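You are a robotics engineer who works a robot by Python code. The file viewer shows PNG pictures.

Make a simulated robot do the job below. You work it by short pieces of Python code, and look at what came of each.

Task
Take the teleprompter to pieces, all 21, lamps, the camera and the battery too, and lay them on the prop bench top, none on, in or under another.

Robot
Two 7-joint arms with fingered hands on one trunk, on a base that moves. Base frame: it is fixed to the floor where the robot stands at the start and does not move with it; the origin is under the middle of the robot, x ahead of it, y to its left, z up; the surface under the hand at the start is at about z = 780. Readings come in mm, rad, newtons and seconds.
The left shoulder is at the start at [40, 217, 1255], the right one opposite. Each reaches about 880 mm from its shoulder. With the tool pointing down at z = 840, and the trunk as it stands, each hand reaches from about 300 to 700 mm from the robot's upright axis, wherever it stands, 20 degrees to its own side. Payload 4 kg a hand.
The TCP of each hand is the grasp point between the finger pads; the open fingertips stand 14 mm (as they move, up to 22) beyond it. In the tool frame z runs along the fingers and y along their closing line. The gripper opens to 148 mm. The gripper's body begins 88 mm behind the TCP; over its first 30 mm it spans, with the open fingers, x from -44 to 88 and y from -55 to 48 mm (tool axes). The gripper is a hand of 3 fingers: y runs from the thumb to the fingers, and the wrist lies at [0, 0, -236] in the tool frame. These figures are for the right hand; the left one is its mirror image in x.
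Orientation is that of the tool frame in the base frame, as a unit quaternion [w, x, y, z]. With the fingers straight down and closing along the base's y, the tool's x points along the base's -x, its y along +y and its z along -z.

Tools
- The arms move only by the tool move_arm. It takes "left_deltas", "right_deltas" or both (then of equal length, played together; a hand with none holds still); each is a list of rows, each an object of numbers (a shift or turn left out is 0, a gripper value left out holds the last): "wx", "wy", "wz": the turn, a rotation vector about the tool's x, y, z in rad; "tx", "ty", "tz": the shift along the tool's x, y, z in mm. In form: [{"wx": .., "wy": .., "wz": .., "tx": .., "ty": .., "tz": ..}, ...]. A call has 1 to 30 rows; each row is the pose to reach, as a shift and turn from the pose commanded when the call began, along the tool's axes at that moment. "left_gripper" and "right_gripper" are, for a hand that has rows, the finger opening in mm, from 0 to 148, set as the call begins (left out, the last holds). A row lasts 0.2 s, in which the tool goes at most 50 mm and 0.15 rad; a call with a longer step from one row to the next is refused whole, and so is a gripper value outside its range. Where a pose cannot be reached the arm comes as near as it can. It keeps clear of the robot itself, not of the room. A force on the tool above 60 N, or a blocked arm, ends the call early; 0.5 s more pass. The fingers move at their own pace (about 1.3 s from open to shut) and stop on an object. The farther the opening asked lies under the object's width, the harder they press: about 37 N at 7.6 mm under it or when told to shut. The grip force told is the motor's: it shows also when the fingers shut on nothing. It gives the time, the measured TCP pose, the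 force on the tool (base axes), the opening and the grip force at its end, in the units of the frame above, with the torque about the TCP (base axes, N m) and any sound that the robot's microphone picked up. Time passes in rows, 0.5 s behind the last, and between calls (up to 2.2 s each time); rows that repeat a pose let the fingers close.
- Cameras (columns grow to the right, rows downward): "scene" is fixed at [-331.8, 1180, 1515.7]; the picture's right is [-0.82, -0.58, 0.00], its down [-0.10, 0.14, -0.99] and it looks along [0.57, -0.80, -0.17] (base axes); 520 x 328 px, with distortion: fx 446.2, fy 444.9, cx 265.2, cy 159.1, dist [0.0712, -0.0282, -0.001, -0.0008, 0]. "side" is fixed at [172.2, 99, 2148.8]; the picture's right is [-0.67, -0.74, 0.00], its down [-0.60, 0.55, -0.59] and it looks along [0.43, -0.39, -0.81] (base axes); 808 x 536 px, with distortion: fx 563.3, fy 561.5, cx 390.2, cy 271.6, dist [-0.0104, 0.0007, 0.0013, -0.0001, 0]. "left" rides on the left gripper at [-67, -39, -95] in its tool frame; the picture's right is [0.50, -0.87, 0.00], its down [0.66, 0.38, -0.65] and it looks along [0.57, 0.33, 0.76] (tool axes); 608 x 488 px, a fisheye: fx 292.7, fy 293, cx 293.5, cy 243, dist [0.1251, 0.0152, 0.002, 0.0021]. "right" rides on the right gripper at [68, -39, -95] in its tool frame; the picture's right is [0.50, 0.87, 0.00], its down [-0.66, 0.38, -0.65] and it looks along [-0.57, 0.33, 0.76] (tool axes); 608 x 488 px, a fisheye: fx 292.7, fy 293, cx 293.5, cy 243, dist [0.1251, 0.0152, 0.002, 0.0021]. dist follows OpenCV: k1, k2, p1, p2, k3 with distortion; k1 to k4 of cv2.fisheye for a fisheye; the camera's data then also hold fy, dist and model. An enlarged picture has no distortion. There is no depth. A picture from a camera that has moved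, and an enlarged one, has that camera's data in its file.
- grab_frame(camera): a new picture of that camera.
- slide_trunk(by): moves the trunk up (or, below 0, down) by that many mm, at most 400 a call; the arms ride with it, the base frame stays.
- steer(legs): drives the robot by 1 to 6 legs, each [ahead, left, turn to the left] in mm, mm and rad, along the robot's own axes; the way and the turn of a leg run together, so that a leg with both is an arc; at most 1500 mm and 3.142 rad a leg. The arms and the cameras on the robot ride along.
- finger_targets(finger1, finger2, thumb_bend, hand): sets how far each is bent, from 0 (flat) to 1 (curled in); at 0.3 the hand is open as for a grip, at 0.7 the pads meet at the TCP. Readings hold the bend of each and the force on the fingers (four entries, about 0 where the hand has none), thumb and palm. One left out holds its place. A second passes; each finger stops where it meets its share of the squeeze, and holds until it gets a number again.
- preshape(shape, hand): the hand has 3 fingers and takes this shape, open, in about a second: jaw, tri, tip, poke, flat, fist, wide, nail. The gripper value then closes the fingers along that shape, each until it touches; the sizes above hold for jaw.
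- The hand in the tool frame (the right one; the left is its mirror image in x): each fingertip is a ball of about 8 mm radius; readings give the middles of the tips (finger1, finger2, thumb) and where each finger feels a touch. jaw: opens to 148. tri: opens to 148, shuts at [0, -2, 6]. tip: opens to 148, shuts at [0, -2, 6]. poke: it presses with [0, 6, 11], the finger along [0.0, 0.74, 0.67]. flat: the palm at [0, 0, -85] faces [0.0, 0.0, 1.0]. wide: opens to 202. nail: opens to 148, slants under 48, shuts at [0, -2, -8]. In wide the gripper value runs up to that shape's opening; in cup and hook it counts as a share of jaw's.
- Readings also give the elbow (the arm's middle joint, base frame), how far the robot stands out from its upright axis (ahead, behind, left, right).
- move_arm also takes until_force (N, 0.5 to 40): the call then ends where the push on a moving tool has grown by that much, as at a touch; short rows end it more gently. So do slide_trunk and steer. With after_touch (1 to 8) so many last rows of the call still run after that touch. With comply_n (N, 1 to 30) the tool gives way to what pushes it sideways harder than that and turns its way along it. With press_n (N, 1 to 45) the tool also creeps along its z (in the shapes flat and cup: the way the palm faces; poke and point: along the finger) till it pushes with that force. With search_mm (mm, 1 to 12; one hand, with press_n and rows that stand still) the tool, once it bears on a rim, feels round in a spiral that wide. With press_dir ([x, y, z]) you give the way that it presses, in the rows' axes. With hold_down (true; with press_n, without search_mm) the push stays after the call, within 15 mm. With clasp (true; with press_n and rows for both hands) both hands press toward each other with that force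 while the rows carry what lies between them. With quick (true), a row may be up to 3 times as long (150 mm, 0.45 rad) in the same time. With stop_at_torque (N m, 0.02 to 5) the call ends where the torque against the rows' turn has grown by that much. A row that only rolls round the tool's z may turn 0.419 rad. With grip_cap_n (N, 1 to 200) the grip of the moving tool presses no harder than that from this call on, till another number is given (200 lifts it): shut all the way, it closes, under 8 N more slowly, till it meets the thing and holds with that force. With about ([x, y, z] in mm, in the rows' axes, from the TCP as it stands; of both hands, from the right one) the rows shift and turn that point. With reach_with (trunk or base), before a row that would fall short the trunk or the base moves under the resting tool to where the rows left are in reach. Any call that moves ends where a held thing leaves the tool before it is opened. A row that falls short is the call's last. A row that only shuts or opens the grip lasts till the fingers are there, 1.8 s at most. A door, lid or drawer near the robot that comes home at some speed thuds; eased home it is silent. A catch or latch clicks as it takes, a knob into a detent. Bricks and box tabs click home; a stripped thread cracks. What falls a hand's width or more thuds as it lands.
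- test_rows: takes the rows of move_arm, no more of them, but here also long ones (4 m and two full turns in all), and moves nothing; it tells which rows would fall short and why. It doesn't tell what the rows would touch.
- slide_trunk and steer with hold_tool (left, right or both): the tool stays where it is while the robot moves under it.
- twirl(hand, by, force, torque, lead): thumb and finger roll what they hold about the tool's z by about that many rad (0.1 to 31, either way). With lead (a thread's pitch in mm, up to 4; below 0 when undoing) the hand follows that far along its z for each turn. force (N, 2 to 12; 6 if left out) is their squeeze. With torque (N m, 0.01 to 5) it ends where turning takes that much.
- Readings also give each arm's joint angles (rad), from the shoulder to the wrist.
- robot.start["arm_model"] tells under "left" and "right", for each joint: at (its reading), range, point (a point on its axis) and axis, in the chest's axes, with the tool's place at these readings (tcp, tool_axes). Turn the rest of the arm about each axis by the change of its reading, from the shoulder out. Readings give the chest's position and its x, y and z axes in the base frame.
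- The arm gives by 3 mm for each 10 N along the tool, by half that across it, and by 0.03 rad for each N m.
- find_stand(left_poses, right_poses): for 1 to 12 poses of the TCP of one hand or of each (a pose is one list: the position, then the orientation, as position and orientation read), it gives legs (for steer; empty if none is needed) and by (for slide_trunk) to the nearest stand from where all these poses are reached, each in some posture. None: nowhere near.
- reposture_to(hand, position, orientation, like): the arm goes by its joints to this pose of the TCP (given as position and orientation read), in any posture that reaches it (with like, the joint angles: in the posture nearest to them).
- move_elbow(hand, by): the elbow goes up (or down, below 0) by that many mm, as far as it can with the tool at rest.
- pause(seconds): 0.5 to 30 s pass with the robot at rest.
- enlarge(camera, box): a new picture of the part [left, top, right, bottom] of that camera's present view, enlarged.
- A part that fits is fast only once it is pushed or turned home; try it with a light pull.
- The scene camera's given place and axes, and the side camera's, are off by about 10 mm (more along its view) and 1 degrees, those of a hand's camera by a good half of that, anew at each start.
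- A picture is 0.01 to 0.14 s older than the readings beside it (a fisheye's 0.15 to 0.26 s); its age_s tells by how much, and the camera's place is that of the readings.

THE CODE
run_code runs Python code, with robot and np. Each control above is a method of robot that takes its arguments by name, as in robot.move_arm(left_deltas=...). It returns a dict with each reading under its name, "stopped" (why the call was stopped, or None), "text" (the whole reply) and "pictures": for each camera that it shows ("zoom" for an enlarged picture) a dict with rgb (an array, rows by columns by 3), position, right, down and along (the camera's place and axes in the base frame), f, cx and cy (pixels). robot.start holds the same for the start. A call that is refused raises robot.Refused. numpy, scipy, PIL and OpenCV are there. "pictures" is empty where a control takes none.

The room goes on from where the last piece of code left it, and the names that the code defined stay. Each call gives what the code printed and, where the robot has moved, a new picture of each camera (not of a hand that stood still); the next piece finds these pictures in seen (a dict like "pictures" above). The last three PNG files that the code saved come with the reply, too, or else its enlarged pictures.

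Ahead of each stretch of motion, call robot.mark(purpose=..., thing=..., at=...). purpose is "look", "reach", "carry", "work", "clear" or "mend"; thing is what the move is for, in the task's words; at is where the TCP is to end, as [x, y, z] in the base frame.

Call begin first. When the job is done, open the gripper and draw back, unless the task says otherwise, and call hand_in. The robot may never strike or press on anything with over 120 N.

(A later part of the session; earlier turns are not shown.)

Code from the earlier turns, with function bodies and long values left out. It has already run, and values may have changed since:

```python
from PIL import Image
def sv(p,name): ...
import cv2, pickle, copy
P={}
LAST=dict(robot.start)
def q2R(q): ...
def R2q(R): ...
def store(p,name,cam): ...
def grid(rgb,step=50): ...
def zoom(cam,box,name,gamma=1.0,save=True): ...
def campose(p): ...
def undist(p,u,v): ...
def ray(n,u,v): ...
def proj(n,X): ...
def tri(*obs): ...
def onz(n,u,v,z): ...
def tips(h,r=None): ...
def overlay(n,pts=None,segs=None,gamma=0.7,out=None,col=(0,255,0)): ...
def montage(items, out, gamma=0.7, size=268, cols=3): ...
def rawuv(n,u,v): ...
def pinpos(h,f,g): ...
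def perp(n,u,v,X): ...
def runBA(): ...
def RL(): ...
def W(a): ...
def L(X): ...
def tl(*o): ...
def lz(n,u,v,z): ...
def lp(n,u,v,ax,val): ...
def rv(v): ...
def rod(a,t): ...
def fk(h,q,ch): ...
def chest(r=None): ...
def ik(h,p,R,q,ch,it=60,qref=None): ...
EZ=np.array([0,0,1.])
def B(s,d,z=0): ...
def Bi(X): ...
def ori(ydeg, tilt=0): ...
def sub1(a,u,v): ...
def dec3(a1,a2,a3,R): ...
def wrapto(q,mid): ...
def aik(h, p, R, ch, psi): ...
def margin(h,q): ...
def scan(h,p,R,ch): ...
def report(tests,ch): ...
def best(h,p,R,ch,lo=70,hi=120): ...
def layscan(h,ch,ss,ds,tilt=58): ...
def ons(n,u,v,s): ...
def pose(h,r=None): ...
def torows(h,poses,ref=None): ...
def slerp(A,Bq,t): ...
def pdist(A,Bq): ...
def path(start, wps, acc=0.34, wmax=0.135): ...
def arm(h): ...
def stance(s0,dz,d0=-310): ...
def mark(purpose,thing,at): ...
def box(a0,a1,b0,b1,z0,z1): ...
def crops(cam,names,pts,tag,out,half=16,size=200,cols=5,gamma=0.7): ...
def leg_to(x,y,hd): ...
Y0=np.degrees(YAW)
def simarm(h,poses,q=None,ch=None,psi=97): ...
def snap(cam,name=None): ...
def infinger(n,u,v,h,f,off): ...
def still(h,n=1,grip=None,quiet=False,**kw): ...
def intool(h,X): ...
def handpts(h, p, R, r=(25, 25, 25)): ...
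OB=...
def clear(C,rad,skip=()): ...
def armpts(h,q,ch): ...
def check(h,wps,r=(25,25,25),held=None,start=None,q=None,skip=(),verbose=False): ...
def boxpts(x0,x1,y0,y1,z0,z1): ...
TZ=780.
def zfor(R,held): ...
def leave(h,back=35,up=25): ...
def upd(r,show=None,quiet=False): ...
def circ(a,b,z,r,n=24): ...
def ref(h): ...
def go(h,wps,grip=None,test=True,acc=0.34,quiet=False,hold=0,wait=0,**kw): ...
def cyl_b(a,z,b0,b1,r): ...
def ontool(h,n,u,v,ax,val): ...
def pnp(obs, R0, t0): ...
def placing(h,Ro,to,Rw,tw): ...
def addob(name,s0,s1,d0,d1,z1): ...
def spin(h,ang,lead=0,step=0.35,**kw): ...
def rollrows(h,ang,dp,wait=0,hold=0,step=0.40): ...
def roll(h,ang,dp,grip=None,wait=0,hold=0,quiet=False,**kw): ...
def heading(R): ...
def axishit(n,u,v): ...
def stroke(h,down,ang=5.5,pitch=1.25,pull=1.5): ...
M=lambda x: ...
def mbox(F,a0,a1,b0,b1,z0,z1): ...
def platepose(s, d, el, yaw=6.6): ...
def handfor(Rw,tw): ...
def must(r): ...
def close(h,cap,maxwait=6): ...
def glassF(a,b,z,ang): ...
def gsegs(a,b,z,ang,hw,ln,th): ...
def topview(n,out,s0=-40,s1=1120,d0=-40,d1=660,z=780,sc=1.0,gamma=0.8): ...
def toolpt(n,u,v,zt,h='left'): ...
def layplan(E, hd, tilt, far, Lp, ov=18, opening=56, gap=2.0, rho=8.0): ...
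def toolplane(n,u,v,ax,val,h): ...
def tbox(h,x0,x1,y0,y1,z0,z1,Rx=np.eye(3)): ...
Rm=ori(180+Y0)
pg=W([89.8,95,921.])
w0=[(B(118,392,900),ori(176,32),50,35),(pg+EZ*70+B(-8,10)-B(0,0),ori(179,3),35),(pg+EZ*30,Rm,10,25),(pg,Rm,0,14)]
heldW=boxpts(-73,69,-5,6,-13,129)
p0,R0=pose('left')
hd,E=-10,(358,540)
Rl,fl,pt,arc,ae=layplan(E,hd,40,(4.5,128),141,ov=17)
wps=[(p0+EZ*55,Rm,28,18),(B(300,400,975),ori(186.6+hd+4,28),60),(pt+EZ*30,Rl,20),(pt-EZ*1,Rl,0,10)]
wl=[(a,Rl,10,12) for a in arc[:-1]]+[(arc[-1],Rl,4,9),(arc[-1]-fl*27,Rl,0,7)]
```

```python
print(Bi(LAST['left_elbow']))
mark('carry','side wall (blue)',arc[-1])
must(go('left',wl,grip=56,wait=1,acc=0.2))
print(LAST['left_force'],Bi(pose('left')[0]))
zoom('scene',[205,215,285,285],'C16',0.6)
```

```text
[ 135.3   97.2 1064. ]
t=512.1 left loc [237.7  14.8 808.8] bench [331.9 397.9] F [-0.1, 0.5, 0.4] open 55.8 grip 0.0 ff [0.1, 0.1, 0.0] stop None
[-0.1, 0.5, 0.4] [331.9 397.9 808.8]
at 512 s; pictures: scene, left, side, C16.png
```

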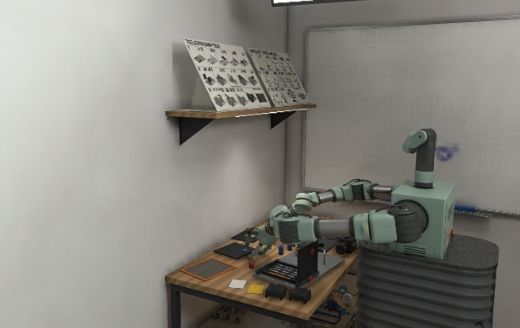

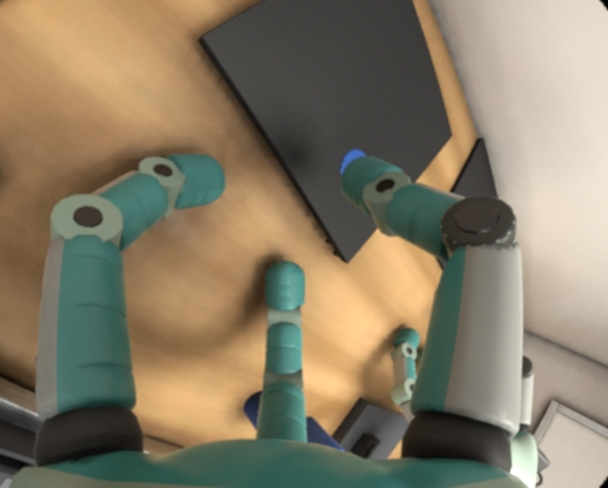

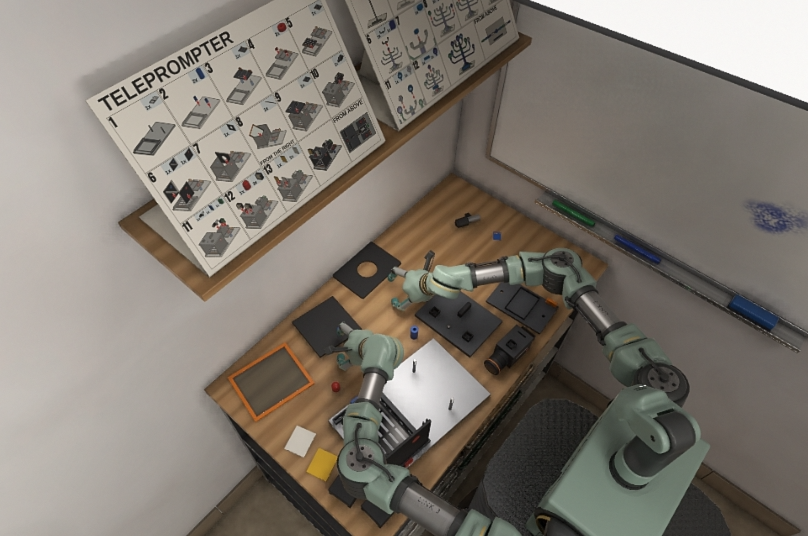

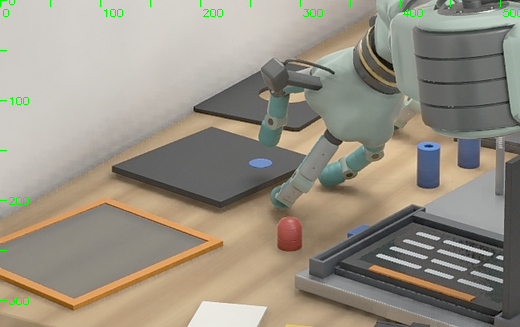

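```python
def crop(n,bx,out,sc=3,gamma=0.45,lo=0,hi=255,segs=None,step=20):
    im=np.asarray(P[n]['rgb']).astype(float)[bx[1]:bx[3],bx[0]:bx[2]]
    im=255*np.clip((im-lo)/(hi-lo),0,1)**gamma
    im=cv2.resize(im.astype(np.uint8),None,fx=sc,fy=sc,interpolation=cv2.INTER_CUBIC)
    if segs is not None:
        for a,b in segs:
            q=(proj(n,np.linspace(a,b,8))-bx[:2]+0.5)*sc-0.5
            if np.abs(q).max()<20000: cv2.polylines(im,[np.round(q*16).astype(np.int32)],False,(0,255,0),1,cv2.LINE_AA,4)
    for u in range(-(-bx[0]//step)*step,bx[2],step):
        x=int((u-bx[0]+.5)*sc); cv2.line(im,(x,0),(x,6),(255,255,0),1); cv2.putText(im,str(u),(x-10,17),0,0.35,(255,255,0),1)
    for v in range(-(-bx[1]//step)*step,bx[3],step):
        y=int((v-bx[1]+.5)*sc); cv2.line(im,(0,y),(6,y),(255,255,0),1); cv2.putText(im,str(v),(8,y+3),0,0.35,(255,255,0),1)
    Image.fromarray(im).save(out+'.png')
zoom('scene',[250,250,310,288],'C17',save=False)
crop('C17',[0,20,420,290],'c1',sc=2.6,gamma=0.8,lo=15,hi=150)
crop('S19',[400,170,640,380],'c2',sc=4,gamma=0.8,lo=5,hi=110)
crop('R12',[0,150,360,400],'c3',sc=3,gamma=0.8,lo=5,hi=110)
```

```text
at 512 s; pictures: c1.png, c2.png, c3.png
```

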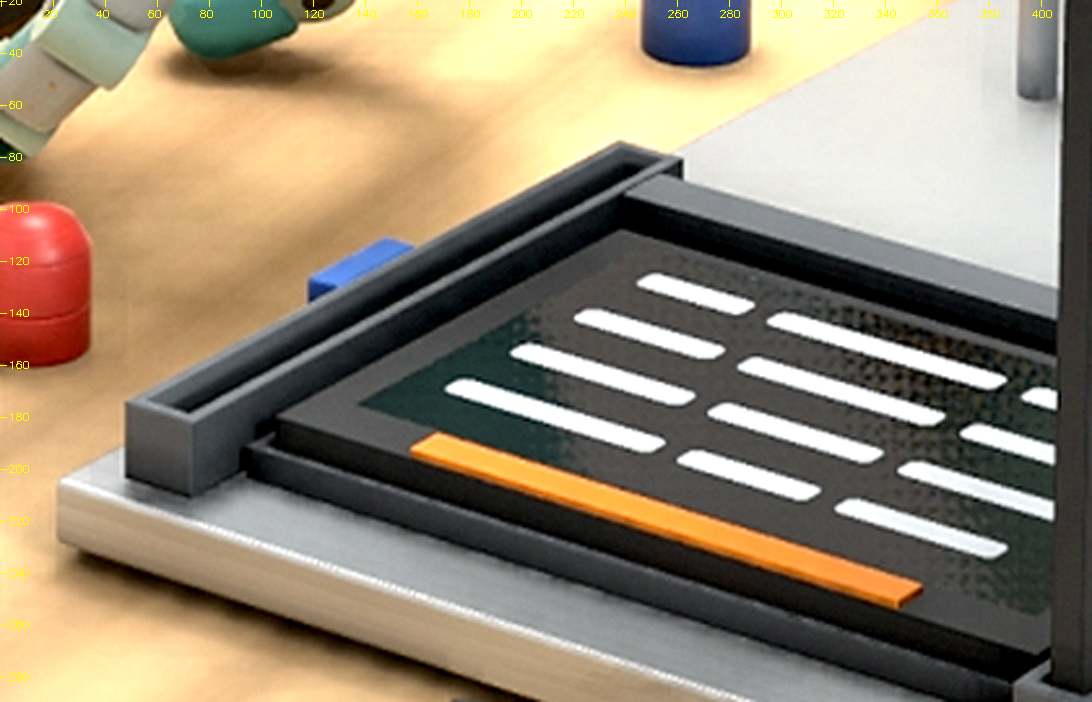

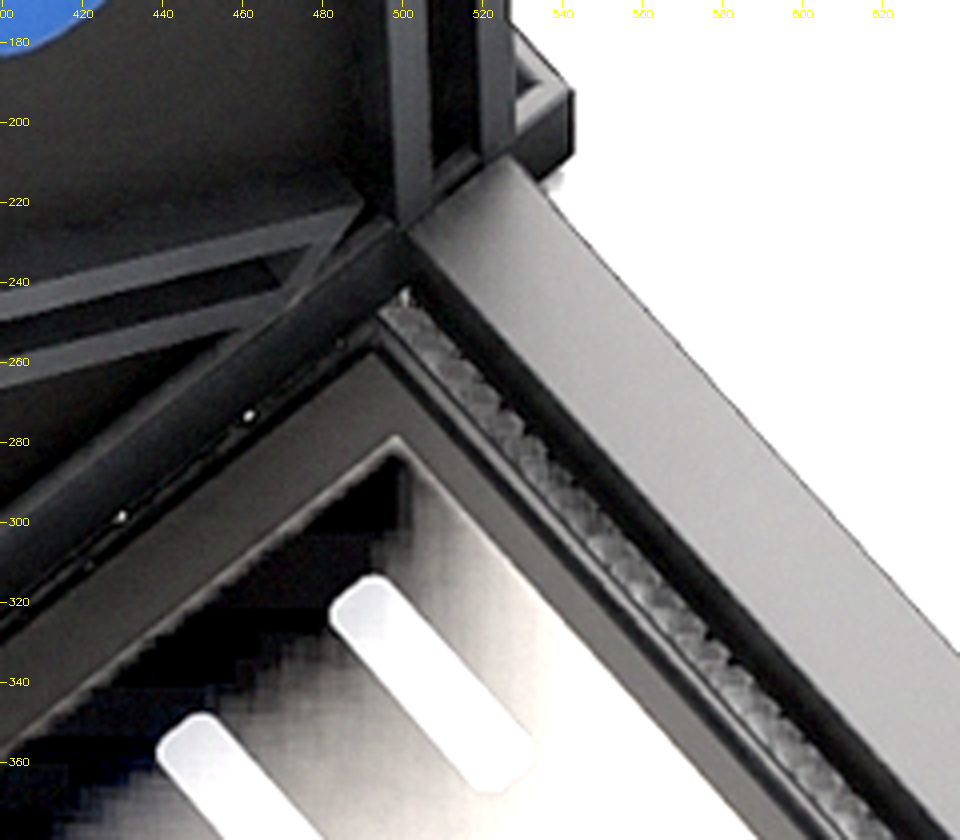

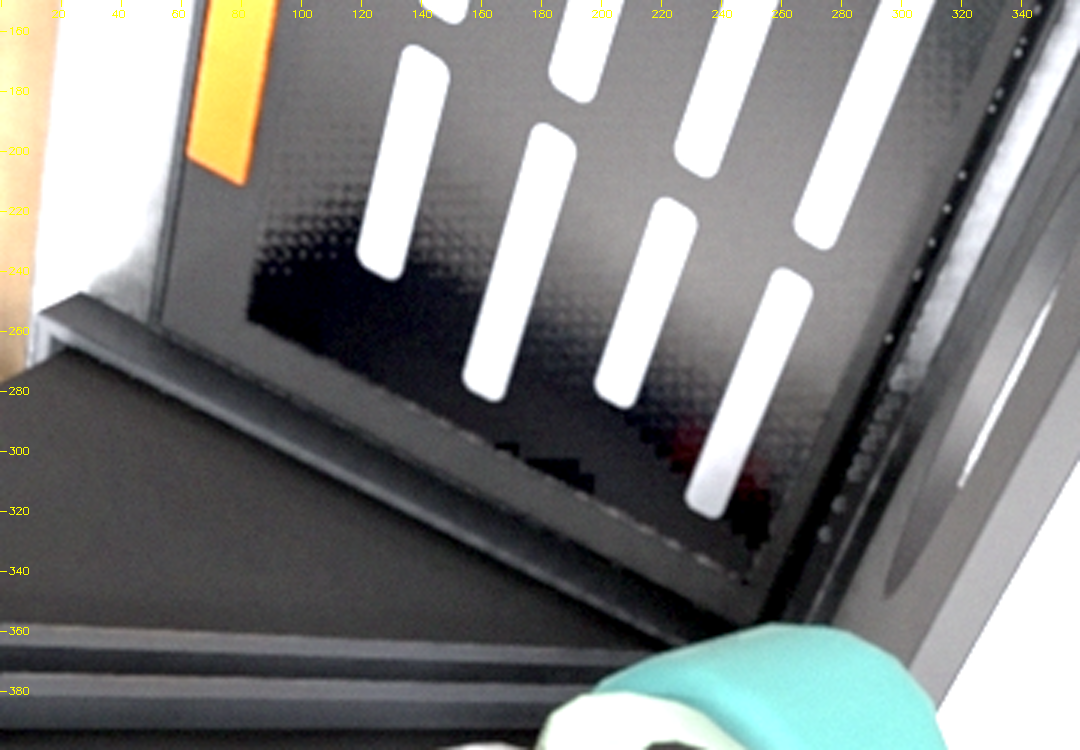

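```python
def hgt(n,u,v0,v1,z0):
    X=onz(n,u,v0,z0); f=lambda z:proj(n,[[X[0],X[1],z]])[0][1]-v1
    from scipy.optimize import brentq
    return L(X),round(brentq(f,z0-40,z0+40)-z0,1)
print('base',hgt('C17',22,228,204.5,780))
print('socket',hgt('C17',73,210,182,792))
print('lip',hgt('C17',100,204,193.5,792))
print('tablet far-front corner',tl(('C17',106,180),('S19',263,441)),tl(('C17',106,180),('L10',131,248)))
print('tablet far-rear corner',tl(('C17',239,107),('S19',492,257)))
print('bar front top corner',tl(('C17',239,94),('S19',502,228)),'rear',tl(('C17',255,86),('S19',526,208)))
print('orange far corners',tl(('C17',158,192),('S19',315,498)),tl(('C17',167,186),('S19',331,485)))
print('orange near corners',tl(('C17',346,250),('S18',367,437),('R12',62,202)),tl(('C17',354,244),('S18',376,429),('R12',81,211)))
for z in(801,802): print(z,'tab',lz('S19',492,257,z),lz('S19',263,441,z),lz('R12',54,259,z),lz('R12',252,358,z))
for z in(804,805,806): print(z,'bar',lz('S19',502,228,z),lz('S19',526,208,z),lz('S19',638,379,z))
print('lip rear outer',lz('S19',494,248,797),'bar foot',lz('S19',502,243,792))
```

```text
base (array([109.8, 177.6, 780. ]), 11.2)
socket (array([ 87.1, 169.6, 792. ]), 13.3)
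lip (array([ 81.3, 157.1, 792. ]), 5.0)
tablet far-front corner (array([ 78.4, 155.7, 803.6]), array([0.6, 0.6])) (array([ 80.1, 155.4, 803. ]), array([0.6, 0.6]))
tablet far-rear corner (array([ 78.6,  52.7, 804.1]), array([0., 0.]))
bar front top corner (array([ 84.4,  43.7, 806. ]), array([0.4, 0.4])) rear (array([ 84. ,  32.2, 806.5]), array([0.2, 0.2]))
orange far corners (array([ 50.3, 154.7, 805.2]), array([0.4, 0.4])) (array([ 50.3, 147.8, 805.6]), array([0.5, 0.5]))
orange near corners (array([-49.7, 154.7, 806.2]), array([0.2, 0.2, 0.1])) (array([-49.2, 147.2, 805.7]), array([0.5, 0.4, 0.5]))
801 tab [ 79.6  51.8 801. ] [ 78.8 155.  801. ] [-79.3 156.2 801. ] [-77.2  51.1 801. ]
802 tab [ 79.3  52.1 802. ] [ 78.4 155.1 802. ] [-78.8 155.9 802. ] [-76.7  51.1 802. ]
804 bar [ 84.7  42.9 804. ] [ 85.   31.6 804. ] [ 11.   42.5 804. ]
805 bar [ 84.4  43.2 805. ] [ 84.7  31.8 805. ] [ 10.7  42.8 805. ]
806 bar [ 84.   43.5 806. ] [ 84.4  32.1 806. ] [ 10.4  43.1 806. ]
lip rear outer [ 83.1  48.1 797. ] bar foot [ 84.4  43.4 792. ]
at 512 s; pictures: none, as the robot has not moved
```

```python
am=robot.start['arm_model']
for h in('left','right'):
    js=am[h]['joints'] if isinstance(am[h],dict) and 'joints' in am[h] else am[h]
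    try: print(h,[np.round(j['range'],2).tolist() for j in js])
    except Exception as e: print(h,am[h])
print(L(pose('left')[0]),LAST['left_joint angles'],LAST['right_joint angles'])
print([k for k in LAST])
```

```text
left {'at': [1.78809, 0.18343, -1.46712, 1.64602, -2.06001, 2.09108, -0.79482], 'range': [[-1.15192, 2.96706], [-0.40143, 2.56563], [-2.56563, 2.56563], [0.03491, 2.51327], [-2.86234, 2.86234], [-2.86234, 2.86234], [-3.00197, 3.00197]], 'point': [[35.1, 148.8, 0.7], [35.1, 219.0, 0.5], [140.2, 239.0, 24.1], [390.1, 256.4, 83.5], [426.5, 171.8, 101.5], [441.9, -15.0, 125.3], [442.3, -15.1, 70.3]], 'axis': [[0.0, -1.0, 0.0019], [-0.2194, 0.0019, 0.9756], [-0.9593, -0.1828, -0.2154], [0.2367, -0.1037, -0.966], [-0.0817, 0.9887, -0.1261], [0.6029, 0.6198, 0.5024], [-0.0067, 0.003, 1.0]], 'slides': [False, False, False, False, False, False, False], 'tcp': [443.5, -15.7, -110.4], 'tool_axes': [[-1.0, -0.0004, -0.0067], [-0.0003, 1.0, -0.003], [0.0067, -0.003, -1.0]]}
right {'at': [-0.2248, 2.00119, 0.44506, 1.94133, -1.74131, 1.93609, 1.46363], 'range': [[-1.15192, 2.96706], [-0.40143, 2.56563], [-2.56563, 2.56563], [0.03491, 2.51327], [-2.86234, 2.86234], [-2.86234, 2.86234], [-3.00197, 3.00197]], 'point': [[35.1, -144.0, 1.2], [35.1, -214.1, 1.4], [45.2, -313.6, 46.2], [97.6, -540.3, 156.3], [187.8, -519.7, 171.8], [351.7, -425.9, 176.1], [352.1, -426.0, 121.1]], 'axis': [[0.0, -1.0, 0.0019], [-0.9757, 0.0004, 0.2191], [0.0914, -0.908, 0.4089], [-0.2403, 0.3784, 0.8939], [0.8677, 0.4965, 0.0231], [0.098, 0.8594, -0.5018], [0.0078, -0.0028, -1.0]], 'slides': [False, False, False, False, False, False, False], 'tcp': [353.5, -426.5, -59.5], 'tool_axes': [[-1.0, 0.0017, -0.0078], [0.0017, 1.0, -0.0027], [0.0078, -0.0028, -1.0]]}
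[237.7  14.8 808.8] [1.412, 0.236, -1.62, 1.314, -2.674, 1.253, 0.768] [1.407, 0.586, -1.602, 1.408, -2.618, 1.178, 0.735]
['stopped', 'text', 'time_s', 'left_position', 'left_orientation', 'left_force', 'left_torque', 'left_opening', 'left_gripper_force', 'left_shape', 'left_bend', 'left_finger forces', 'left_fingertips', 'left_joint angles', 'left_elbow', 'right_position', 'right_orientation', 'right_force', 'right_torque', 'right_opening', 'right_gripper_force', 'right_shape', 'right_bend', 'right_finger forces', 'right_fingertips', 'right_joint angles', 'right_elbow', 'trunk travel left (down, up)', 'robot x, y, heading', 'stands out', 'chest position', 'chest axes', 'pictures', 'arm_model', "left joints allow a turn about the tool's z of", 'left_touch', 'stopped in row 4 (left hand)', 'left_mean force', 'right_mean force', 'heard', 'stopped in row 2 (left hand)', "right joints allow a turn about the tool's z of", 'right_touch', 'stopped in row 4 (right hand)', 'stopped in row 5 (right hand)', 'stopped in row 2 (right hand)', 'fingers rolled', 'strokes', 'stopped in row 3 (right hand)', 'stopped in row 11 (right hand)', 'stopped in row 15 (right hand)', 'stopped in row 10 (right hand)']
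at 512 s; pictures: none, as the robot has not moved
```

```python
addob('lamp1',25,106,105,180,812); addob('lamp2',25,116,25,92,812); addob('yellow',22,104,192,268,784); addob('white',28,110,272,348,784)
addob('glass',20,232,384,572,786); addob('bluewall',255,430,385,555,793)
OB.pop('frame',None)
OB['sockF']=(84,100,22,172,792,806.5); OB['sockN']=(-98,-83,22,172,792,806.5); OB['bar']=(-84,84,31,44,792,806); OB['markF']=(100,109,80,112,792,806); OB['markN']=(-108,-98,80,112,792,806)
Pv=np.array([51.,798.])
def uv_(th): t=np.radians(th); return np.array([0,np.cos(t),np.sin(t)]),np.array([0,-np.sin(t),np.cos(t)])
def ballc(a,th,rho=8.5,turn=0):
    u,n=uv_(th); return np.array([a,Pv[0],Pv[1]])+u*(103.5+rho)+n*(7.3-rho*np.radians(th-turn))
def tabclear(C,rad,th):
    u,n=uv_(th); D=L(C)-np.array([0,Pv[0],Pv[1]]); Q=np.c_[D[:,0],D@u,D@n]
    return np.linalg.norm(np.maximum(0,np.maximum(np.array([-79,0,-5])-Q,Q-np.array([79,103.5,5]))),axis=1)-rad
def rpose(a,th,ydeg,tilt):
    R=ori(ydeg+Y0,tilt); u,n=uv_(th); return W(np.array([a,Pv[0],Pv[1]])+85*u)-R@np.array([0,-2.5,6]),R
EL=np.array([[-.866,.5,0],[.866,.5,0],[0,-1,0]])
ch=chest(); qL=np.array([1.32,0.92,-1.2,1.61,-1.52,1.62,-1.57]); qR=np.array([1.98,-0.02,-1.45,1.2,-2.04,2.28,-0.96])
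rights={}
for nm,(a,yd,tl_) in {'270':(0,270,-12),'90':(0,90,12)}.items():
    p,R=rpose(a,58,yd,tl_); q=simarm('right',[(p,R)],qR)[0]
    print(nm,L(p),q if q is None else (q.round(2).tolist(),round(margin('right',q),2)))
    if q is None: continue
    parts=[handpts('right',p-R[:,2]*k,R,(36,36,36)) for k in(0,30,60)]+[armpts('right',q,ch)]
    rights[nm]=[np.concatenate(x) for x in zip(*parts)]
    print('  tablet clear',tabclear(*handpts('right',p,R,(36,36,36)),58).min())
res=[]
for aL in(-46,46):
  for k in(0,1,2):
    for r in(20,35,50,70):
      for yaw in(-30,-15,0,15,30):
        for tilt in(35,45,55,65):
          for roll in range(-180,180,30):
            R=ori(90+Y0+yaw,tilt)@rv([0,0,np.radians(roll)]); tip=EL[k]*r+[0,0,6]
            p=W(ballc(aL,0))-R@tip; C,rad=handpts('left',p,R,(r,r,r)); m=np.ones(len(C),bool); m[7*k:7*k+3]=False
            if (C[:,2]-rad).min()<786: continue
            env=min(min(clear(C,rad,skip=('nearwall',)).values())+3,tabclear(C,rad,0)[m].min())
            if env<5 or tabclear(C,rad,0)[7*k+1:7*k+3].min()<0: continue
            p2=W(ballc(aL,58))-R@tip; C2,_=handpts('left',p2,R,(r,r,r))
            env=min(env,tabclear(C2,rad,58)[m].min())
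            if env<5: continue
            for nm,(OC,Or) in rights.items():
                d=(np.linalg.norm(C2[:,None]-OC[None],axis=2)-rad[:,None]-Or[None]).min()
                if d>8: res.append((round(d),round(env),nm,aL,k,r,yaw,tilt,roll))
res.sort(reverse=True); print(len(res))
for x in res[:25]: print(x)
print([x for x in res if x[8]==0][:15])
```

```text
270 [  0.   94.8 876.5] ([1.65, -0.3, -1.64, 0.98, -2.24, 2.16, -0.91], np.float64(0.1))
  tablet clear 5.263698726111009
90 [  0.   99.7 875.4] ([1.65, -0.32, -1.64, 0.95, -2.25, 2.16, 2.22], np.float64(0.08))
  tablet clear 3.1677268432708026
10
(17, 7, '270', -46, 2, 70, 30, 45, -120)
(17, 7, '270', -46, 2, 70, 30, 35, -120)
(17, 7, '270', -46, 2, 70, 15, 45, -120)
(17, 7, '270', -46, 1, 70, 30, 55, 120)
(17, 7, '270', -46, 1, 70, 30, 45, 120)
(17, 7, '270', -46, 1, 70, 30, 35, 120)
(17, 7, '270', -46, 1, 70, 15, 55, 120)
(17, 7, '270', -46, 1, 70, 15, 45, 120)
(10, 6, '270', -46, 2, 50, 15, 45, -120)
(10, 6, '270', -46, 1, 50, 15, 45, 120)
[]
at 512 s; pictures: none, as the robot has not moved
```

```python
def rpose(a,th,ydeg,tilt,lean=0):
    R=ori(ydeg+Y0,tilt)@rv([0,np.radians(lean),0]); u,n=uv_(th); return W(np.array([a,Pv[0],Pv[1]])+85*u)-R@np.array([0,-2.5,6]),R
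TH=55
rights={}
for a in(-12,0,12):
  for yd,tl_ in((270,-10),(90,10)):
    for lean in(-15,0,15):
        p,R=rpose(a,TH,yd,tl_,lean); q=simarm('right',[(p,R)],qR)[0]
        if q is None: continue
        parts=[handpts('right',p-R[:,2]*k,R,(36,36,36)) for k in(0,30,60)]+[armpts('right',q,ch)]
        rights[(a,yd,lean)]=[np.concatenate(x) for x in zip(*parts)]+[round(margin('right',q),2)]
print({k:v[2] for k,v in rights.items()})
res=[]
for aL in(-46,46):
  for k in(0,1,2):
    for r in(8,25,50,70,82):
      for yaw in(-15,0,15,30,45):
        for tilt in(35,45,55):
          for roll in range(-180,180,30):
            R=ori(90+Y0+yaw,tilt)@rv([0,0,np.radians(roll)]); tip=EL[k]*r+[0,0,6]
            p=W(ballc(aL,0))-R@tip; C,rad=handpts('left',p,R,(r,r,r)); m=np.ones(len(C),bool); m[7*k:7*k+3]=False
            if (C[:,2]-rad).min()<786: continue
            env=min(min(clear(C[m],rad[m],skip=('nearwall',)).values()),tabclear(C,rad,0)[m].min())
            if env<4 or tabclear(C,rad,0)[7*k+1:7*k+3].min()<0 or (C[7*k+1:7*k+3,2]-rad[7*k+1:7*k+3]).min()<795: continue
            p2=W(ballc(aL,TH))-R@tip; C2,_=handpts('left',p2,R,(r,r,r))
            env=min(env,tabclear(C2,rad,TH)[m].min())
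            if env<4: continue
            for nm,(OC,Or,mg) in rights.items():
                d=(np.linalg.norm(C2[:,None]-OC[None],axis=2)-rad[:,None]-Or[None]).min()
                if d>8: res.append((round(d),round(env),nm,float(mg),aL,k,r,yaw,tilt,roll))
res.sort(reverse=True); print(len(res))
for x in res[:12]: print(x)
print('roll 0/±30:')
for x in [x for x in res if abs(x[9])<=30][:14]: print(x)
print('lean 0, a 0:')
for x in [x for x in res if x[2][0]==0 and x[2][2]==0][:14]: print(x)
```

```text
{(-12, 270, -15): np.float64(0.04), (-12, 270, 0): np.float64(0.13), (-12, 270, 15): np.float64(0.15), (-12, 90, -15): np.float64(0.13), (-12, 90, 0): np.float64(0.11), (-12, 90, 15): np.float64(0.02), (0, 270, -15): np.float64(0.0), (0, 270, 0): np.float64(0.12), (0, 270, 15): np.float64(0.15), (0, 90, -15): np.float64(0.13), (0, 90, 0): np.float64(0.1), (0, 90, 15): np.float64(-0.03), (12, 270, -15): np.float64(-0.07), (12, 270, 0): np.float64(0.11), (12, 270, 15): np.float64(0.15), (12, 90, -15): np.float64(0.13), (12, 90, 0): np.float64(0.09)}
343
(25, 21, (12, 270, -15), -0.07, -46, 2, 82, 15, 35, -150)
(25, 21, (12, 270, -15), -0.07, -46, 2, 82, 0, 35, -150)
(25, 16, (12, 270, -15), -0.07, -46, 2, 82, 45, 35, -120)
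(25, 16, (12, 270, -15), -0.07, -46, 2, 82, 30, 35, -120)
(25, 16, (12, 270, -15), -0.07, -46, 2, 82, 15, 45, -150)
(25, 16, (12, 270, -15), -0.07, -46, 2, 82, 15, 35, -120)
(25, 16, (12, 270, -15), -0.07, -46, 2, 70, 30, 35, -120)
(25, 16, (12, 270, -15), -0.07, -46, 1, 82, 30, 35, 120)
(25, 16, (12, 270, -15), -0.07, -46, 1, 82, 15, 35, 120)
(25, 16, (12, 270, -15), -0.07, -46, 1, 70, 30, 35, 120)
(25, 16, (12, 270, -15), -0.07, -46, 0, 82, 45, 45, 0)
(25, 15, (12, 270, -15), -0.07, -46, 2, 82, 45, 45, -120)
roll 0/±30:
(25, 16, (12, 270, -15), -0.07, -46, 0, 82, 45, 45, 0)
(25, 15, (12, 270, -15), -0.07, -46, 0, 82, 30, 45, 0)
(25, 14, (12, 270, -15), -0.07, -46, 0, 70, 45, 45, 0)
(25, 13, (12, 270, -15), -0.07, -46, 0, 82, 45, 55, 0)
(25, 13, (12, 270, -15), -0.07, -46, 0, 82, 15, 45, 0)
(25, 11, (12, 270, -15), -0.07, -46, 0, 70, 30, 45, 0)
(25, 9, (12, 270, -15), -0.07, -46, 0, 82, 30, 55, 0)
(25, 8, (12, 270, -15), -0.07, -46, 0, 70, 45, 55, 0)
(25, 7, (12, 270, -15), -0.07, -46, 0, 82, 15, 55, 0)
(25, 5, (12, 270, -15), -0.07, -46, 0, 70, 30, 55, 0)
(19, 16, (0, 270, -15), 0.0, -46, 0, 82, 45, 45, 0)
(19, 15, (0, 270, -15), 0.0, -46, 0, 82, 30, 45, 0)
(19, 14, (0, 270, -15), 0.0, -46, 0, 70, 45, 45, 0)
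(19, 13, (0, 270, -15), 0.0, -46, 0, 82, 45, 55, 0)
lean 0, a 0:
(18, 16, (0, 270, 0), 0.12, -46, 2, 82, 45, 35, -120)
(18, 16, (0, 270, 0), 0.12, -46, 2, 82, 30, 35, -120)
(18, 16, (0, 270, 0), 0.12, -46, 2, 70, 30, 35, -120)
(18, 16, (0, 270, 0), 0.12, -46, 1, 82, 45, 45, 120)
(18, 16, (0, 270, 0), 0.12, -46, 1, 82, 45, 35, 120)
(18, 16, (0, 270, 0), 0.12, -46, 1, 82, 30, 35, 120)
(18, 16, (0, 270, 0), 0.12, -46, 1, 70, 30, 35, 120)
(18, 15, (0, 270, 0), 0.12, -46, 2, 82, 45, 45, -120)
(18, 15, (0, 270, 0), 0.12, -46, 2, 82, 30, 45, -120)
(18, 15, (0, 270, 0), 0.12, -46, 2, 70, 45, 35, -120)
(18, 15, (0, 270, 0), 0.12, -46, 1, 82, 30, 45, 120)
(18, 15, (0, 270, 0), 0.12, -46, 1, 70, 45, 35, 120)
(18, 14, (0, 270, 0), 0.12, -46, 1, 70, 45, 45, 120)
(18, 13, (0, 270, 0), 0.12, -46, 2, 82, 15, 45, -120)
at 512 s; pictures: none, as the robot has not moved
```

```python
print([x for x in res if x[2]==(0,270,0) and x[9]==0][:8])
print([x for x in res if x[2]==(12,270,0) and x[9]==0][:4])
for yaw,tilt,r in[(30,45,70),(45,45,70),(30,45,82),(45,45,82),(15,45,82)]:
    R=ori(90+Y0+yaw,tilt); tip=EL[0]*r+[0,0,6]
    ps=[(W(ballc(-46,t))-R@tip,R) for t in(0,28,55)]
    print(yaw,tilt,r,L(ps[0][0]),[(q.round(2).tolist(),round(margin('left',q),2)) if q is not None else None for q in simarm('left',ps,qL)])
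# tablet lay, thumb underneath
for hd in(10,0,-15,-30):
    R=ori(6.6+hd,-32); print('tablet',hd,[(q.round(2).tolist(),round(margin('right',q),2)) if q is not None else None for q in simarm('right',[(B(785,315,860),R),(B(785,245,812),R)],np.array([1.5,0.8,-1.6,1.4,-2.3,1.2,-2.4]))])
for hd,tilt,E in[(0,42,(752,552)),(-8,42,(758,550)),(-12,44,(762,550))]:
    Rl,fl,pt,arc,ae=layplan(E,hd,tilt,(4.5,128),141,ov=17)
    Ew=B(*E,TZ); print(hd,'corners',[Bi(Ew+Rl[:,0]*x-fl*l)[:2].round().tolist() for x in(-71,71) for l in(0,141)],[(q.round(2).tolist(),round(margin('right',q),2)) if q is not None else None for q in simarm('right',[(pt+EZ*40,Rl),(pt,Rl),(arc[-1],Rl)])])
print(simarm('right',[(W([-92,95,921]),Rm),(W([-92,95,985]),Rm)],qR))
```

```text
[]
[(14, 13, (12, 270, 0), 0.11, -46, 0, 82, 45, 55, 0), (14, 8, (12, 270, 0), 0.11, -46, 0, 70, 45, 55, 0)]
30 45 70 [-88.2 114.9 834.3] [([1.37, 1.22, -1.67, 2.31, -1.92, 0.73, -0.32], np.float64(0.2)), ([1.63, 1.19, -1.8, 2.37, -1.87, 0.75, -0.21], np.float64(0.15)), ([1.78, 1.1, -1.84, 2.42, -1.91, 0.78, -0.01], np.float64(0.09))]
45 45 70 [-74.4 105.6 834.3] [([1.02, 1.15, -1.28, 2.43, -2.44, 1.0, 0.15], np.float64(0.09)), ([1.28, 1.13, -1.39, 2.49, -2.37, 1.06, 0.25], np.float64(0.03)), None]
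30 45 82 [-95.1 106.1 838.5] [([1.38, 1.21, -1.68, 2.35, -1.98, 0.73, -0.24], np.float64(0.16)), ([1.65, 1.18, -1.81, 2.41, -1.92, 0.76, -0.14], np.float64(0.11)), ([1.79, 1.08, -1.84, 2.45, -1.96, 0.79, 0.06], np.float64(0.06))]
45 45 82 [-78.7  95.3 838.5] [([1.05, 1.13, -1.31, 2.46, -2.48, 1.03, 0.21], np.float64(0.05)), None, None]
15 45 82 [-108.2  120.7  838.5] [([1.4, 1.22, -1.68, 2.21, -1.51, 0.84, -0.92], np.float64(0.3)), ([1.66, 1.2, -1.81, 2.27, -1.46, 0.84, -0.82], np.float64(0.25)), ([1.8, 1.12, -1.86, 2.32, -1.47, 0.82, -0.64], np.float64(0.19))]
tablet 10 [([1.19, 1.07, -1.08, 1.47, -2.24, 1.36, 2.94], np.float64(0.06)), ([0.61, 1.09, -0.47, 1.74, -2.48, 1.5, 2.91], np.float64(0.09))]
tablet 0 [([1.63, 1.09, -1.76, 1.53, -2.11, 1.1, -2.9], np.float64(0.1)), ([1.43, 1.26, -1.64, 1.79, -2.31, 1.08, -2.73], np.float64(0.27))]
tablet -15 [([1.63, 1.05, -1.75, 1.58, -2.33, 1.25, -2.56], np.float64(0.44)), ([1.45, 1.21, -1.67, 1.84, -2.52, 1.26, -2.41], np.float64(0.34))]
tablet -30 [([1.62, 0.98, -1.74, 1.57, -2.49, 1.44, -2.31], np.float64(0.38)), ([1.47, 1.13, -1.69, 1.85, -2.66, 1.47, -2.17], np.float64(0.21))]
0 corners [[681.0, 552.0], [681.0, 411.0], [823.0, 552.0], [823.0, 411.0]] [([1.64, 0.69, -1.72, 0.87, -1.87, 0.93, 0.0], np.float64(0.83)), ([1.56, 0.68, -1.7, 0.86, -1.89, 0.87, 0.03], np.float64(0.82)), ([1.42, 0.79, -1.65, 1.08, -2.1, 0.77, 0.28], np.float64(0.76))]
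-8 corners [[688.0, 560.0], [668.0, 420.0], [828.0, 540.0], [809.0, 400.0]] [([1.64, 0.67, -1.72, 0.94, -2.08, 1.0, 0.28], np.float64(0.78)), ([1.56, 0.67, -1.7, 0.93, -2.11, 0.93, 0.32], np.float64(0.75)), ([1.42, 0.76, -1.66, 1.15, -2.33, 0.88, 0.57], np.float64(0.53))]
-12 corners [[693.0, 565.0], [663.0, 427.0], [831.0, 535.0], [802.0, 397.0]] [([1.63, 0.68, -1.72, 1.02, -2.23, 1.01, 0.46], np.float64(0.63)), ([1.55, 0.68, -1.7, 1.01, -2.27, 0.95, 0.51], np.float64(0.59)), ([1.42, 0.75, -1.66, 1.18, -2.48, 0.92, 0.73], np.float64(0.39))]
[array([ 1.8, -0.1, -1.6,  1.5, -2. ,  1.9,  1.2]), array([ 1.9, -0.1, -1.5,  1.5, -2. ,  2. ,  1.1])]
at 512 s; pictures: none, as the robot has not moved
```

```python
for aR in(0,6):
  p,R=rpose(aR,55,270,-10); q=simarm('right',[(p,R)],qR)[0]
  OC,Or=[np.concatenate(x) for x in zip(*([handpts('right',p-R[:,2]*k,R,(36,36,36)) for k in(0,30,60)]+[armpts('right',q,ch)]))]
  for yaw in(0,10,20):
    for tilt in(45,52):
      for r in(60,72):
        R=ori(90+Y0+yaw,tilt)@rv([0,0,np.radians(120)]); tip=EL[1]*r+[0,0,6]
        ps=[(W(ballc(-46,t))-R@tip,R) for t in(0,28,55)]; qs=simarm('left',ps,np.array([1.4,1.2,-1.7,2.2,-1.5,.85,1.1]))
        C,rad=handpts('left',*ps[0],(r,r,r)); m=np.ones(len(C),bool); m[7:10]=False
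        o=clear(C[m],rad[m],skip=('nearwall',)); kk=min(o,key=o.get)
        C2,rad2=[np.concatenate(x) for x in zip(handpts('left',*ps[2],(r,r,r)),armpts('left',qs[2],ch))]
        d=(np.linalg.norm(C2[:,None]-OC[None],axis=2)-rad2[:,None]-Or[None]).min()
        print(aR,yaw,tilt,r,'env',kk,round(o[kk]),'hands',round(d),'margin',[round(float(margin('left',x)),2) for x in qs],qs[0].round(2).tolist())
```

```text
0 0 45 60 env lamp2 -6 hands 18 margin [0.31, 0.23, 0.08] [1.41, 1.15, -1.67, 1.97, -1.29, 1.12, 2.69]
0 0 45 72 env lamp2 -6 hands 18 margin [0.28, 0.19, 0.15] [1.42, 1.17, -1.68, 2.01, -1.3, 1.1, 2.72]
0 0 52 60 env lamp2 -7 hands 18 margin [0.49, 0.39, 0.25] [1.32, 1.18, -1.61, 1.9, -1.15, 1.13, 2.51]
0 0 52 72 env lamp2 -7 hands 18 margin [0.46, 0.36, 0.21] [1.32, 1.2, -1.61, 1.95, -1.16, 1.11, 2.55]
0 10 45 60 env lamp2 5 hands 18 margin [0.08, 0.09, 0.32] [1.71, 1.16, -2.08, 2.07, -1.18, 0.77, 2.92]
0 10 45 72 env lamp2 10 hands 18 margin [0.14, 0.08, 0.27] [1.97, 1.08, -2.42, 2.12, -0.96, 0.6, 2.83]
0 10 52 60 env lamp2 2 hands 18 margin [0.21, 0.1, 0.07] [1.27, 1.23, -1.58, 2.02, -1.2, 0.91, 2.79]
0 10 52 72 env lamp2 6 hands 18 margin [0.17, 0.06, 0.06] [1.28, 1.24, -1.58, 2.07, -1.22, 0.89, 2.83]
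0 20 45 60 env lamp1 7 hands 17 margin [0.08, 0.18, 0.21] [1.37, 1.22, -1.66, 2.18, -1.57, 0.8, -2.92]
0 20 45 72 env lamp1 11 hands 18 margin [0.14, 0.23, 0.18] [1.38, 1.22, -1.67, 2.22, -1.6, 0.79, -2.86]
0 20 52 60 env lamp1 3 hands 15 margin [0.14, 0.3, 0.22] [1.91, 1.15, -2.42, 2.14, -0.8, 0.4, 2.81]
0 20 52 72 env lamp1 6 hands 18 margin [0.12, 0.26, 0.18] [1.94, 1.15, -2.45, 2.19, -0.85, 0.37, 2.89]
6 0 45 60 env lamp2 -6 hands 21 margin [0.31, 0.23, 0.08] [1.41, 1.15, -1.67, 1.97, -1.29, 1.12, 2.69]
6 0 45 72 env lamp2 -6 hands 21 margin [0.28, 0.19, 0.15] [1.42, 1.17, -1.68, 2.01, -1.3, 1.1, 2.72]
6 0 52 60 env lamp2 -7 hands 21 margin [0.49, 0.39, 0.25] [1.32, 1.18, -1.61, 1.9, -1.15, 1.13, 2.51]
6 0 52 72 env lamp2 -7 hands 21 margin [0.46, 0.36, 0.21] [1.32, 1.2, -1.61, 1.95, -1.16, 1.11, 2.55]
6 10 45 60 env lamp2 5 hands 21 margin [0.08, 0.09, 0.32] [1.71, 1.16, -2.08, 2.07, -1.18, 0.77, 2.92]
6 10 45 72 env lamp2 10 hands 21 margin [0.14, 0.08, 0.27] [1.97, 1.08, -2.42, 2.12, -0.96, 0.6, 2.83]
6 10 52 60 env lamp2 2 hands 21 margin [0.21, 0.1, 0.07] [1.27, 1.23, -1.58, 2.02, -1.2, 0.91, 2.79]
6 10 52 72 env lamp2 6 hands 21 margin [0.17, 0.06, 0.06] [1.28, 1.24, -1.58, 2.07, -1.22, 0.89, 2.83]
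6 20 45 60 env lamp1 7 hands 21 margin [0.08, 0.18, 0.21] [1.37, 1.22, -1.66, 2.18, -1.57, 0.8, -2.92]
6 20 45 72 env lamp1 11 hands 21 margin [0.14, 0.23, 0.18] [1.38, 1.22, -1.67, 2.22, -1.6, 0.79, -2.86]
6 20 52 60 env lamp1 3 hands 21 margin [0.14, 0.3, 0.22] [1.91, 1.15, -2.42, 2.14, -0.8, 0.4, 2.81]
6 20 52 72 env lamp1 6 hands 21 margin [0.12, 0.26, 0.18] [1.94, 1.15, -2.45, 2.19, -0.85, 0.37, 2.89]
at 512 s; pictures: none, as the robot has not moved
```

```python
p,R=rpose(4,55,270,-10); q=simarm('right',[(p,R)],qR)[0]
OC,Or=[np.concatenate(x) for x in zip(*([handpts('right',p-R[:,2]*k,R,(36,36,36)) for k in(0,30,60)]+[armpts('right',q,ch)]))]
for roll in(-135,-120,-105):
  for yaw in(0,10,20):
    for tilt in(35,45):
      for r in(60,):
        R=ori(90+Y0+yaw,tilt)@rv([0,0,np.radians(roll)]); tip=EL[2]*r+[0,0,6]
        ps=[(W(ballc(-44,t))-R@tip,R) for t in(0,28,55)]; qs=simarm('left',ps,np.array([1.4,1.2,-1.7,2.2,-1.5,.85,1.1]))
        if any(x is None for x in qs): print(roll,yaw,tilt,'unreach'); continue
        C,rad=handpts('left',*ps[0],(r,r,r)); m=np.ones(len(C),bool); m[14:17]=False
        o=clear(C[m],rad[m],skip=('nearwall',)); kk=min(o,key=o.get)
        C2,rad2=[np.concatenate(x) for x in zip(handpts('left',*ps[2],(r,r,r)),armpts('left',qs[2],ch))]
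        d=(np.linalg.norm(C2[:,None]-OC[None],axis=2)-rad2[:,None]-Or[None]).min()
        print(roll,yaw,tilt,r,'env',kk,round(o[kk]),'hands',round(d),'margin',[round(float(margin('left',x)),2) for x in qs],qs[0].round(2).tolist(),'cam',L(C[-2]),'tips',L(C[[0,7]]).round().tolist())
```

```text
-135 0 35 60 env lamp1 11 hands -20 margin [0.49, 0.45, 0.41] [1.55, 1.06, -1.75, 2.03, -1.5, 1.15, 1.11] cam [-109.8  264.9  873.1] tips [[-144.0, 141.0, 821.0], [-71.0, 81.0, 863.0]]
-135 0 45 60 env lamp1 6 hands 6 margin [0.56, 0.51, 0.45] [1.46, 1.12, -1.7, 1.95, -1.28, 1.11, 0.88] cam [-109.8  275.1  854.4] tips [[-144.0, 144.0, 824.0], [-71.0, 92.0, 876.0]]
-135 10 35 60 env lamp1 11 hands -11 margin [0.41, 0.37, 0.34] [1.54, 1.08, -1.75, 2.1, -1.6, 1.04, 1.41] cam [-126.5  251.9  873.1] tips [[-139.0, 124.0, 821.0], [-56.0, 77.0, 863.0]]
-135 10 45 60 env lamp1 6 hands 5 margin [0.46, 0.41, 0.35] [1.45, 1.16, -1.7, 2.05, -1.36, 0.94, 1.17] cam [-128.2  262.   854.4] tips [[-140.0, 127.0, 824.0], [-58.0, 88.0, 876.0]]
-135 20 35 60 env lamp1 12 hands -3 margin [0.34, 0.3, 0.27] [1.54, 1.09, -1.75, 2.18, -1.75, 0.96, 1.74] cam [-140.6  236.2  873.1] tips [[-131.0, 108.0, 821.0], [-41.0, 77.0, 863.0]]
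-135 20 45 60 env lamp1 6 hands 3 margin [0.36, 0.31, 0.26] [1.43, 1.18, -1.69, 2.15, -1.54, 0.8, 1.54] cam [-144.1  245.9  854.4] tips [[-132.0, 111.0, 824.0], [-45.0, 87.0, 876.0]]
-120 0 35 60 env lamp2 -5 hands -5 margin [0.47, 0.43, 0.38] [1.52, 1.1, -1.73, 2.04, -1.51, 1.16, 0.83] cam [-96.  277.6 864.2] tips [[-148.0, 163.0, 805.0], [-96.0, 89.0, 857.0]]
-120 0 45 60 env lamp2 -6 hands 19 margin [0.55, 0.49, 0.43] [1.41, 1.15, -1.67, 1.96, -1.29, 1.12, 0.59] cam [-96.  286.1 843.4] tips [[-148.0, 163.0, 805.0], [-96.0, 99.0, 869.0]]
-120 10 35 60 env lamp2 10 hands 3 margin [0.39, 0.34, 0.3] [1.51, 1.12, -1.74, 2.13, -1.61, 1.04, 1.13] cam [-115.1  266.8  864.2] tips [[-146.0, 145.0, 805.0], [-82.0, 81.0, 857.0]]
-120 10 45 60 env lamp2 5 hands 19 margin [0.45, 0.39, 0.32] [1.39, 1.19, -1.66, 2.07, -1.38, 0.94, 0.89] cam [-116.6  275.2  843.4] tips [[-146.0, 145.0, 805.0], [-84.0, 91.0, 869.0]]
-120 20 35 60 env lamp1 12 hands 11 margin [0.31, 0.26, 0.23] [1.51, 1.12, -1.74, 2.2, -1.78, 0.96, 1.47] cam [-132.   252.9  864.2] tips [[-142.0, 127.0, 805.0], [-68.0, 76.0, 857.0]]
-120 20 45 60 env lamp1 7 hands 19 margin [0.34, 0.28, 0.22] [1.37, 1.21, -1.66, 2.17, -1.56, 0.8, 1.26] cam [-134.9  260.9  843.4] tips [[-142.0, 127.0, 805.0], [-71.0, 85.0, 869.0]]
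-105 0 35 60 env lamp2 -10 hands 8 margin [0.48, 0.43, 0.38] [1.48, 1.13, -1.71, 2.04, -1.52, 1.17, 0.52] cam [-78.7 286.9 857.7] tips [[-144.0, 185.0, 790.0], [-117.0, 103.0, 847.0]]
-105 0 45 60 env lamp2 -12 hands 19 margin [0.56, 0.5, 0.43] [1.36, 1.17, -1.64, 1.95, -1.3, 1.13, 0.29] cam [-78.7 294.1 835.4] tips [[-144.0, 182.0, 786.0], [-117.0, 111.0, 857.0]]
-105 10 35 60 env lamp2 -10 hands 16 margin [0.38, 0.33, 0.28] [1.47, 1.15, -1.71, 2.13, -1.62, 1.05, 0.83] cam [-99.7 279.  857.7] tips [[-147.0, 167.0, 790.0], [-106.0, 91.0, 847.0]]
-105 10 45 60 env lamp2 -12 hands 19 margin [0.45, 0.38, 0.31] [1.33, 1.22, -1.62, 2.07, -1.39, 0.95, 0.59] cam [-100.9  286.1  835.4] tips [[-146.0, 164.0, 786.0], [-107.0, 99.0, 857.0]]
-105 20 35 60 env lamp2 -5 hands 19 margin [0.3, 0.25, 0.2] [1.46, 1.16, -1.72, 2.22, -1.79, 0.96, 1.18] cam [-119.   267.6  857.7] tips [[-146.0, 149.0, 790.0], [-92.0, 81.0, 847.0]]
-105 20 45 60 env lamp2 -8 hands 19 margin [0.34, 0.27, 0.2] [1.29, 1.24, -1.6, 2.18, -1.57, 0.8, 0.96] cam [-121.4  274.4  835.4] tips [[-145.0, 147.0, 786.0], [-95.0, 89.0, 857.0]]
at 512 s; pictures: none, as the robot has not moved
```

```python
out=[]
RR={}
for TH in(55,62):
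    for aR in(0,8):
        p,R=rpose(aR,TH,270,-8); q=simarm('right',[(p,R)],qR)[0]
        RR[TH,aR]=[np.concatenate(x) for x in zip(*([handpts('right',p-R[:,2]*k,R,(34,34,34)) for k in(0,30,60)]+[armpts('right',q,ch)]))]
for roll in(-20,-10,0,10):
  for yaw in(5,15,25):
    for tilt in(45,52):
      for r in(70,82):
        Rf=lambda t:ori(90+Y0+yaw,t)@rv([0,0,np.radians(roll)]); tip=EL[0]*r+[0,0,6]
        R=Rf(tilt); p0_=W(ballc(-46,0))-R@tip
        C,rad=handpts('left',p0_,R,(r,r,r)); m=np.ones(len(C),bool); m[0:3]=False
        o=clear(C[m],rad[m],skip=('nearwall',)); kk=min(o,key=o.get)
        if o[kk]<9: continue
        for dt in(0,8,15):
            for (TH,aR),(OC,Or) in RR.items():
                R2=Rf(tilt+dt); p2=W(ballc(-46,TH,turn=-dt))-R2@tip
                C2,rad2=handpts('left',p2,R2,(r,r,r))
                d=(np.linalg.norm(C2[:,None]-OC[None],axis=2)-rad2[:,None]-Or[None]).min()
                if d>12 and tabclear(C2,rad2,TH)[m].min()>8:
                    qs=simarm('left',[(p0_,R),(p2,R2)],np.array([1.4,1.2,-1.7,2.2,-1.5,.85,-.9]))
                    if all(x is not None for x in qs): out.append((TH+dt,round(d),round(o[kk]),kk,dict(TH=TH,aR=aR,roll=roll,yaw=yaw,tilt=tilt,dt=dt,r=r),[round(float(margin('left',x)),2) for x in qs]))
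out.sort(key=lambda x:(x[0],-min(x[1],x[2]+3)))
print(len(out))
seen_=set(); n=0
for x in out:
    if sum(1 for y in seen_ if y[0]==x[0])<6: seen_.add((x[0],n)); n+=1; print(x)
```

```text
23
(63, 14, 10, 'lamp1', {'TH': 55, 'aR': 8, 'roll': 0, 'yaw': 25, 'tilt': 52, 'dt': 8, 'r': 82}, [0.23, 0.11])
(70, 15, 11, 'lamp1', {'TH': 55, 'aR': 8, 'roll': -20, 'yaw': 15, 'tilt': 52, 'dt': 15, 'r': 82}, [0.38, 0.31])
(70, 20, 11, 'lamp1', {'TH': 55, 'aR': 0, 'roll': -10, 'yaw': 25, 'tilt': 52, 'dt': 15, 'r': 82}, [0.25, 0.15])
(70, 24, 11, 'lamp1', {'TH': 55, 'aR': 8, 'roll': -10, 'yaw': 25, 'tilt': 52, 'dt': 15, 'r': 82}, [0.25, 0.15])
(70, 14, 15, 'lamp1', {'TH': 55, 'aR': 8, 'roll': 0, 'yaw': 25, 'tilt': 45, 'dt': 15, 'r': 82}, [0.21, 0.11])
(70, 13, 10, 'lamp1', {'TH': 55, 'aR': 0, 'roll': -10, 'yaw': 15, 'tilt': 52, 'dt': 15, 'r': 82}, [0.36, 0.29])
(70, 18, 10, 'lamp1', {'TH': 55, 'aR': 8, 'roll': -10, 'yaw': 15, 'tilt': 52, 'dt': 15, 'r': 82}, [0.36, 0.29])
(77, 15, 11, 'lamp1', {'TH': 62, 'aR': 8, 'roll': -20, 'yaw': 15, 'tilt': 52, 'dt': 15, 'r': 82}, [0.38, 0.29])
(77, 19, 11, 'lamp1', {'TH': 62, 'aR': 0, 'roll': -10, 'yaw': 25, 'tilt': 52, 'dt': 15, 'r': 82}, [0.25, 0.13])
(77, 22, 11, 'lamp1', {'TH': 62, 'aR': 8, 'roll': -10, 'yaw': 25, 'tilt': 52, 'dt': 15, 'r': 82}, [0.25, 0.13])
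(77, 13, 12, 'lamp1', {'TH': 62, 'aR': 8, 'roll': -20, 'yaw': 25, 'tilt': 52, 'dt': 15, 'r': 82}, [0.28, 0.16])
(77, 16, 10, 'lamp1', {'TH': 62, 'aR': 8, 'roll': -10, 'yaw': 15, 'tilt': 52, 'dt': 15, 'r': 82}, [0.36, 0.26])
(77, 13, 15, 'lamp1', {'TH': 62, 'aR': 8, 'roll': 0, 'yaw': 25, 'tilt': 45, 'dt': 15, 'r': 82}, [0.21, 0.09])
at 512 s; pictures: none, as the robot has not moved
```

```python
YAW_L=18; ROLL_L=-10
Rpry=lambda t:ori(90+Y0+YAW_L,t)@rv([0,0,np.radians(ROLL_L)]); tipL=EL[0]*82+[0,0,6]
ppry=W(ballc(-46,0))-Rpry(52)@tipL; print(L(ppry))
pwait=W([-95,265,905])
p,R=pose('left')
wL=[(p-R[:,2]*25+EZ*70,ori(172,40),40,35),(W([90,190,965]),ori(135,46),80),(pwait,Rpry(52))]
eL,qLw=check('left',wL,r=(36,36,36))
# right hand against the waiting left hand
pgN=W([-92.5,95,921.])
OC,Or=[np.concatenate(x) for x in zip(handpts('left',*eL,(36,36,36)),armpts('left',qLw,ch))]
C,rad=handpts('right',pgN,Rm,(30,30,30)); print('hands',(np.linalg.norm(C[:,None]-OC[None],axis=2)-rad[:,None]-Or[None]).min())
print(Bi(OC[-8:]))
```

```text
[-97.2 117.2 850.5]
15 rows; {'hand-bluewall': (-1, 0), 'hand-table': (12, 0)}
 unreachable 0 min margin 0.3 min|q6| 0.82 max q2 1.43 max step 0.33 end [1.76, 1.43, -1.9, 1.84, -1.04, 1.21, -1.48]
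hands 89.37639446603099
[[-227.6 -190.3 1092.8]
 [-211.5 -137.4 1084.3]
 [-195.4  -84.6 1075.8]
 [-179.3  -31.8 1067.2]
 [-163.2   21.  1058.7]
 [-147.    73.9 1050.2]
 [ -48.6 -229.2 1090.7]
 [-138.1 -209.7 1091.8]]
at 512 s; pictures: none, as the robot has not moved
```

```python
pwait=W([-98,228,898])
wL=[(p-R[:,2]*25+EZ*70,ori(172,40),40,35),(W([90,200,960]),ori(132,46),80),(pwait,Rpry(52))]
check('left',wL,r=(36,36,36))
mark('reach','tablet',pwait)
must(go('left',wL))
p,R=pose('right')
wR=[(p-R[:,2]*25+EZ*75,ori(186,36),45,35),(W([10,10,1000]),ori(181,8),70),(pgN+EZ*60,Rm,25),(pgN+EZ*28,Rm,10,25),(pgN,Rm,0,14)]
check('right',wR[:4],r=(33,33,33))
```

```text
15 rows; {'hand-nearwall': (27, 13), 'hand-bluewall': (-1, 0), 'hand-table': (12, 0)}
 unreachable 0 min margin 0.3 min|q6| 0.83 max q2 1.42 max step 0.33 end [1.67, 1.42, -1.84, 1.96, -1.06, 1.08, -1.34]
t=516.4 left loc [-99.3 228.5 897.4] bench [71.6 95.5] F [0.1, 1.1, 0.3] open 55.9 grip 0.0 ff [0.0, 0.1, 0.1] stop None
17 rows; {'hand-roof': (24, 0), 'hand-nearwall': (9, 16), 'hand-backwall': (7, 0), 'hand-table': (13, 0)}
 unreachable 0 min margin 0.27 min|q6| 1.11 max q2 0.59 max step 0.12 end [1.79, -0.13, -1.52, 1.52, -1.99, 1.95, 1.17]
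at 516 s; pictures: scene, left, side
```

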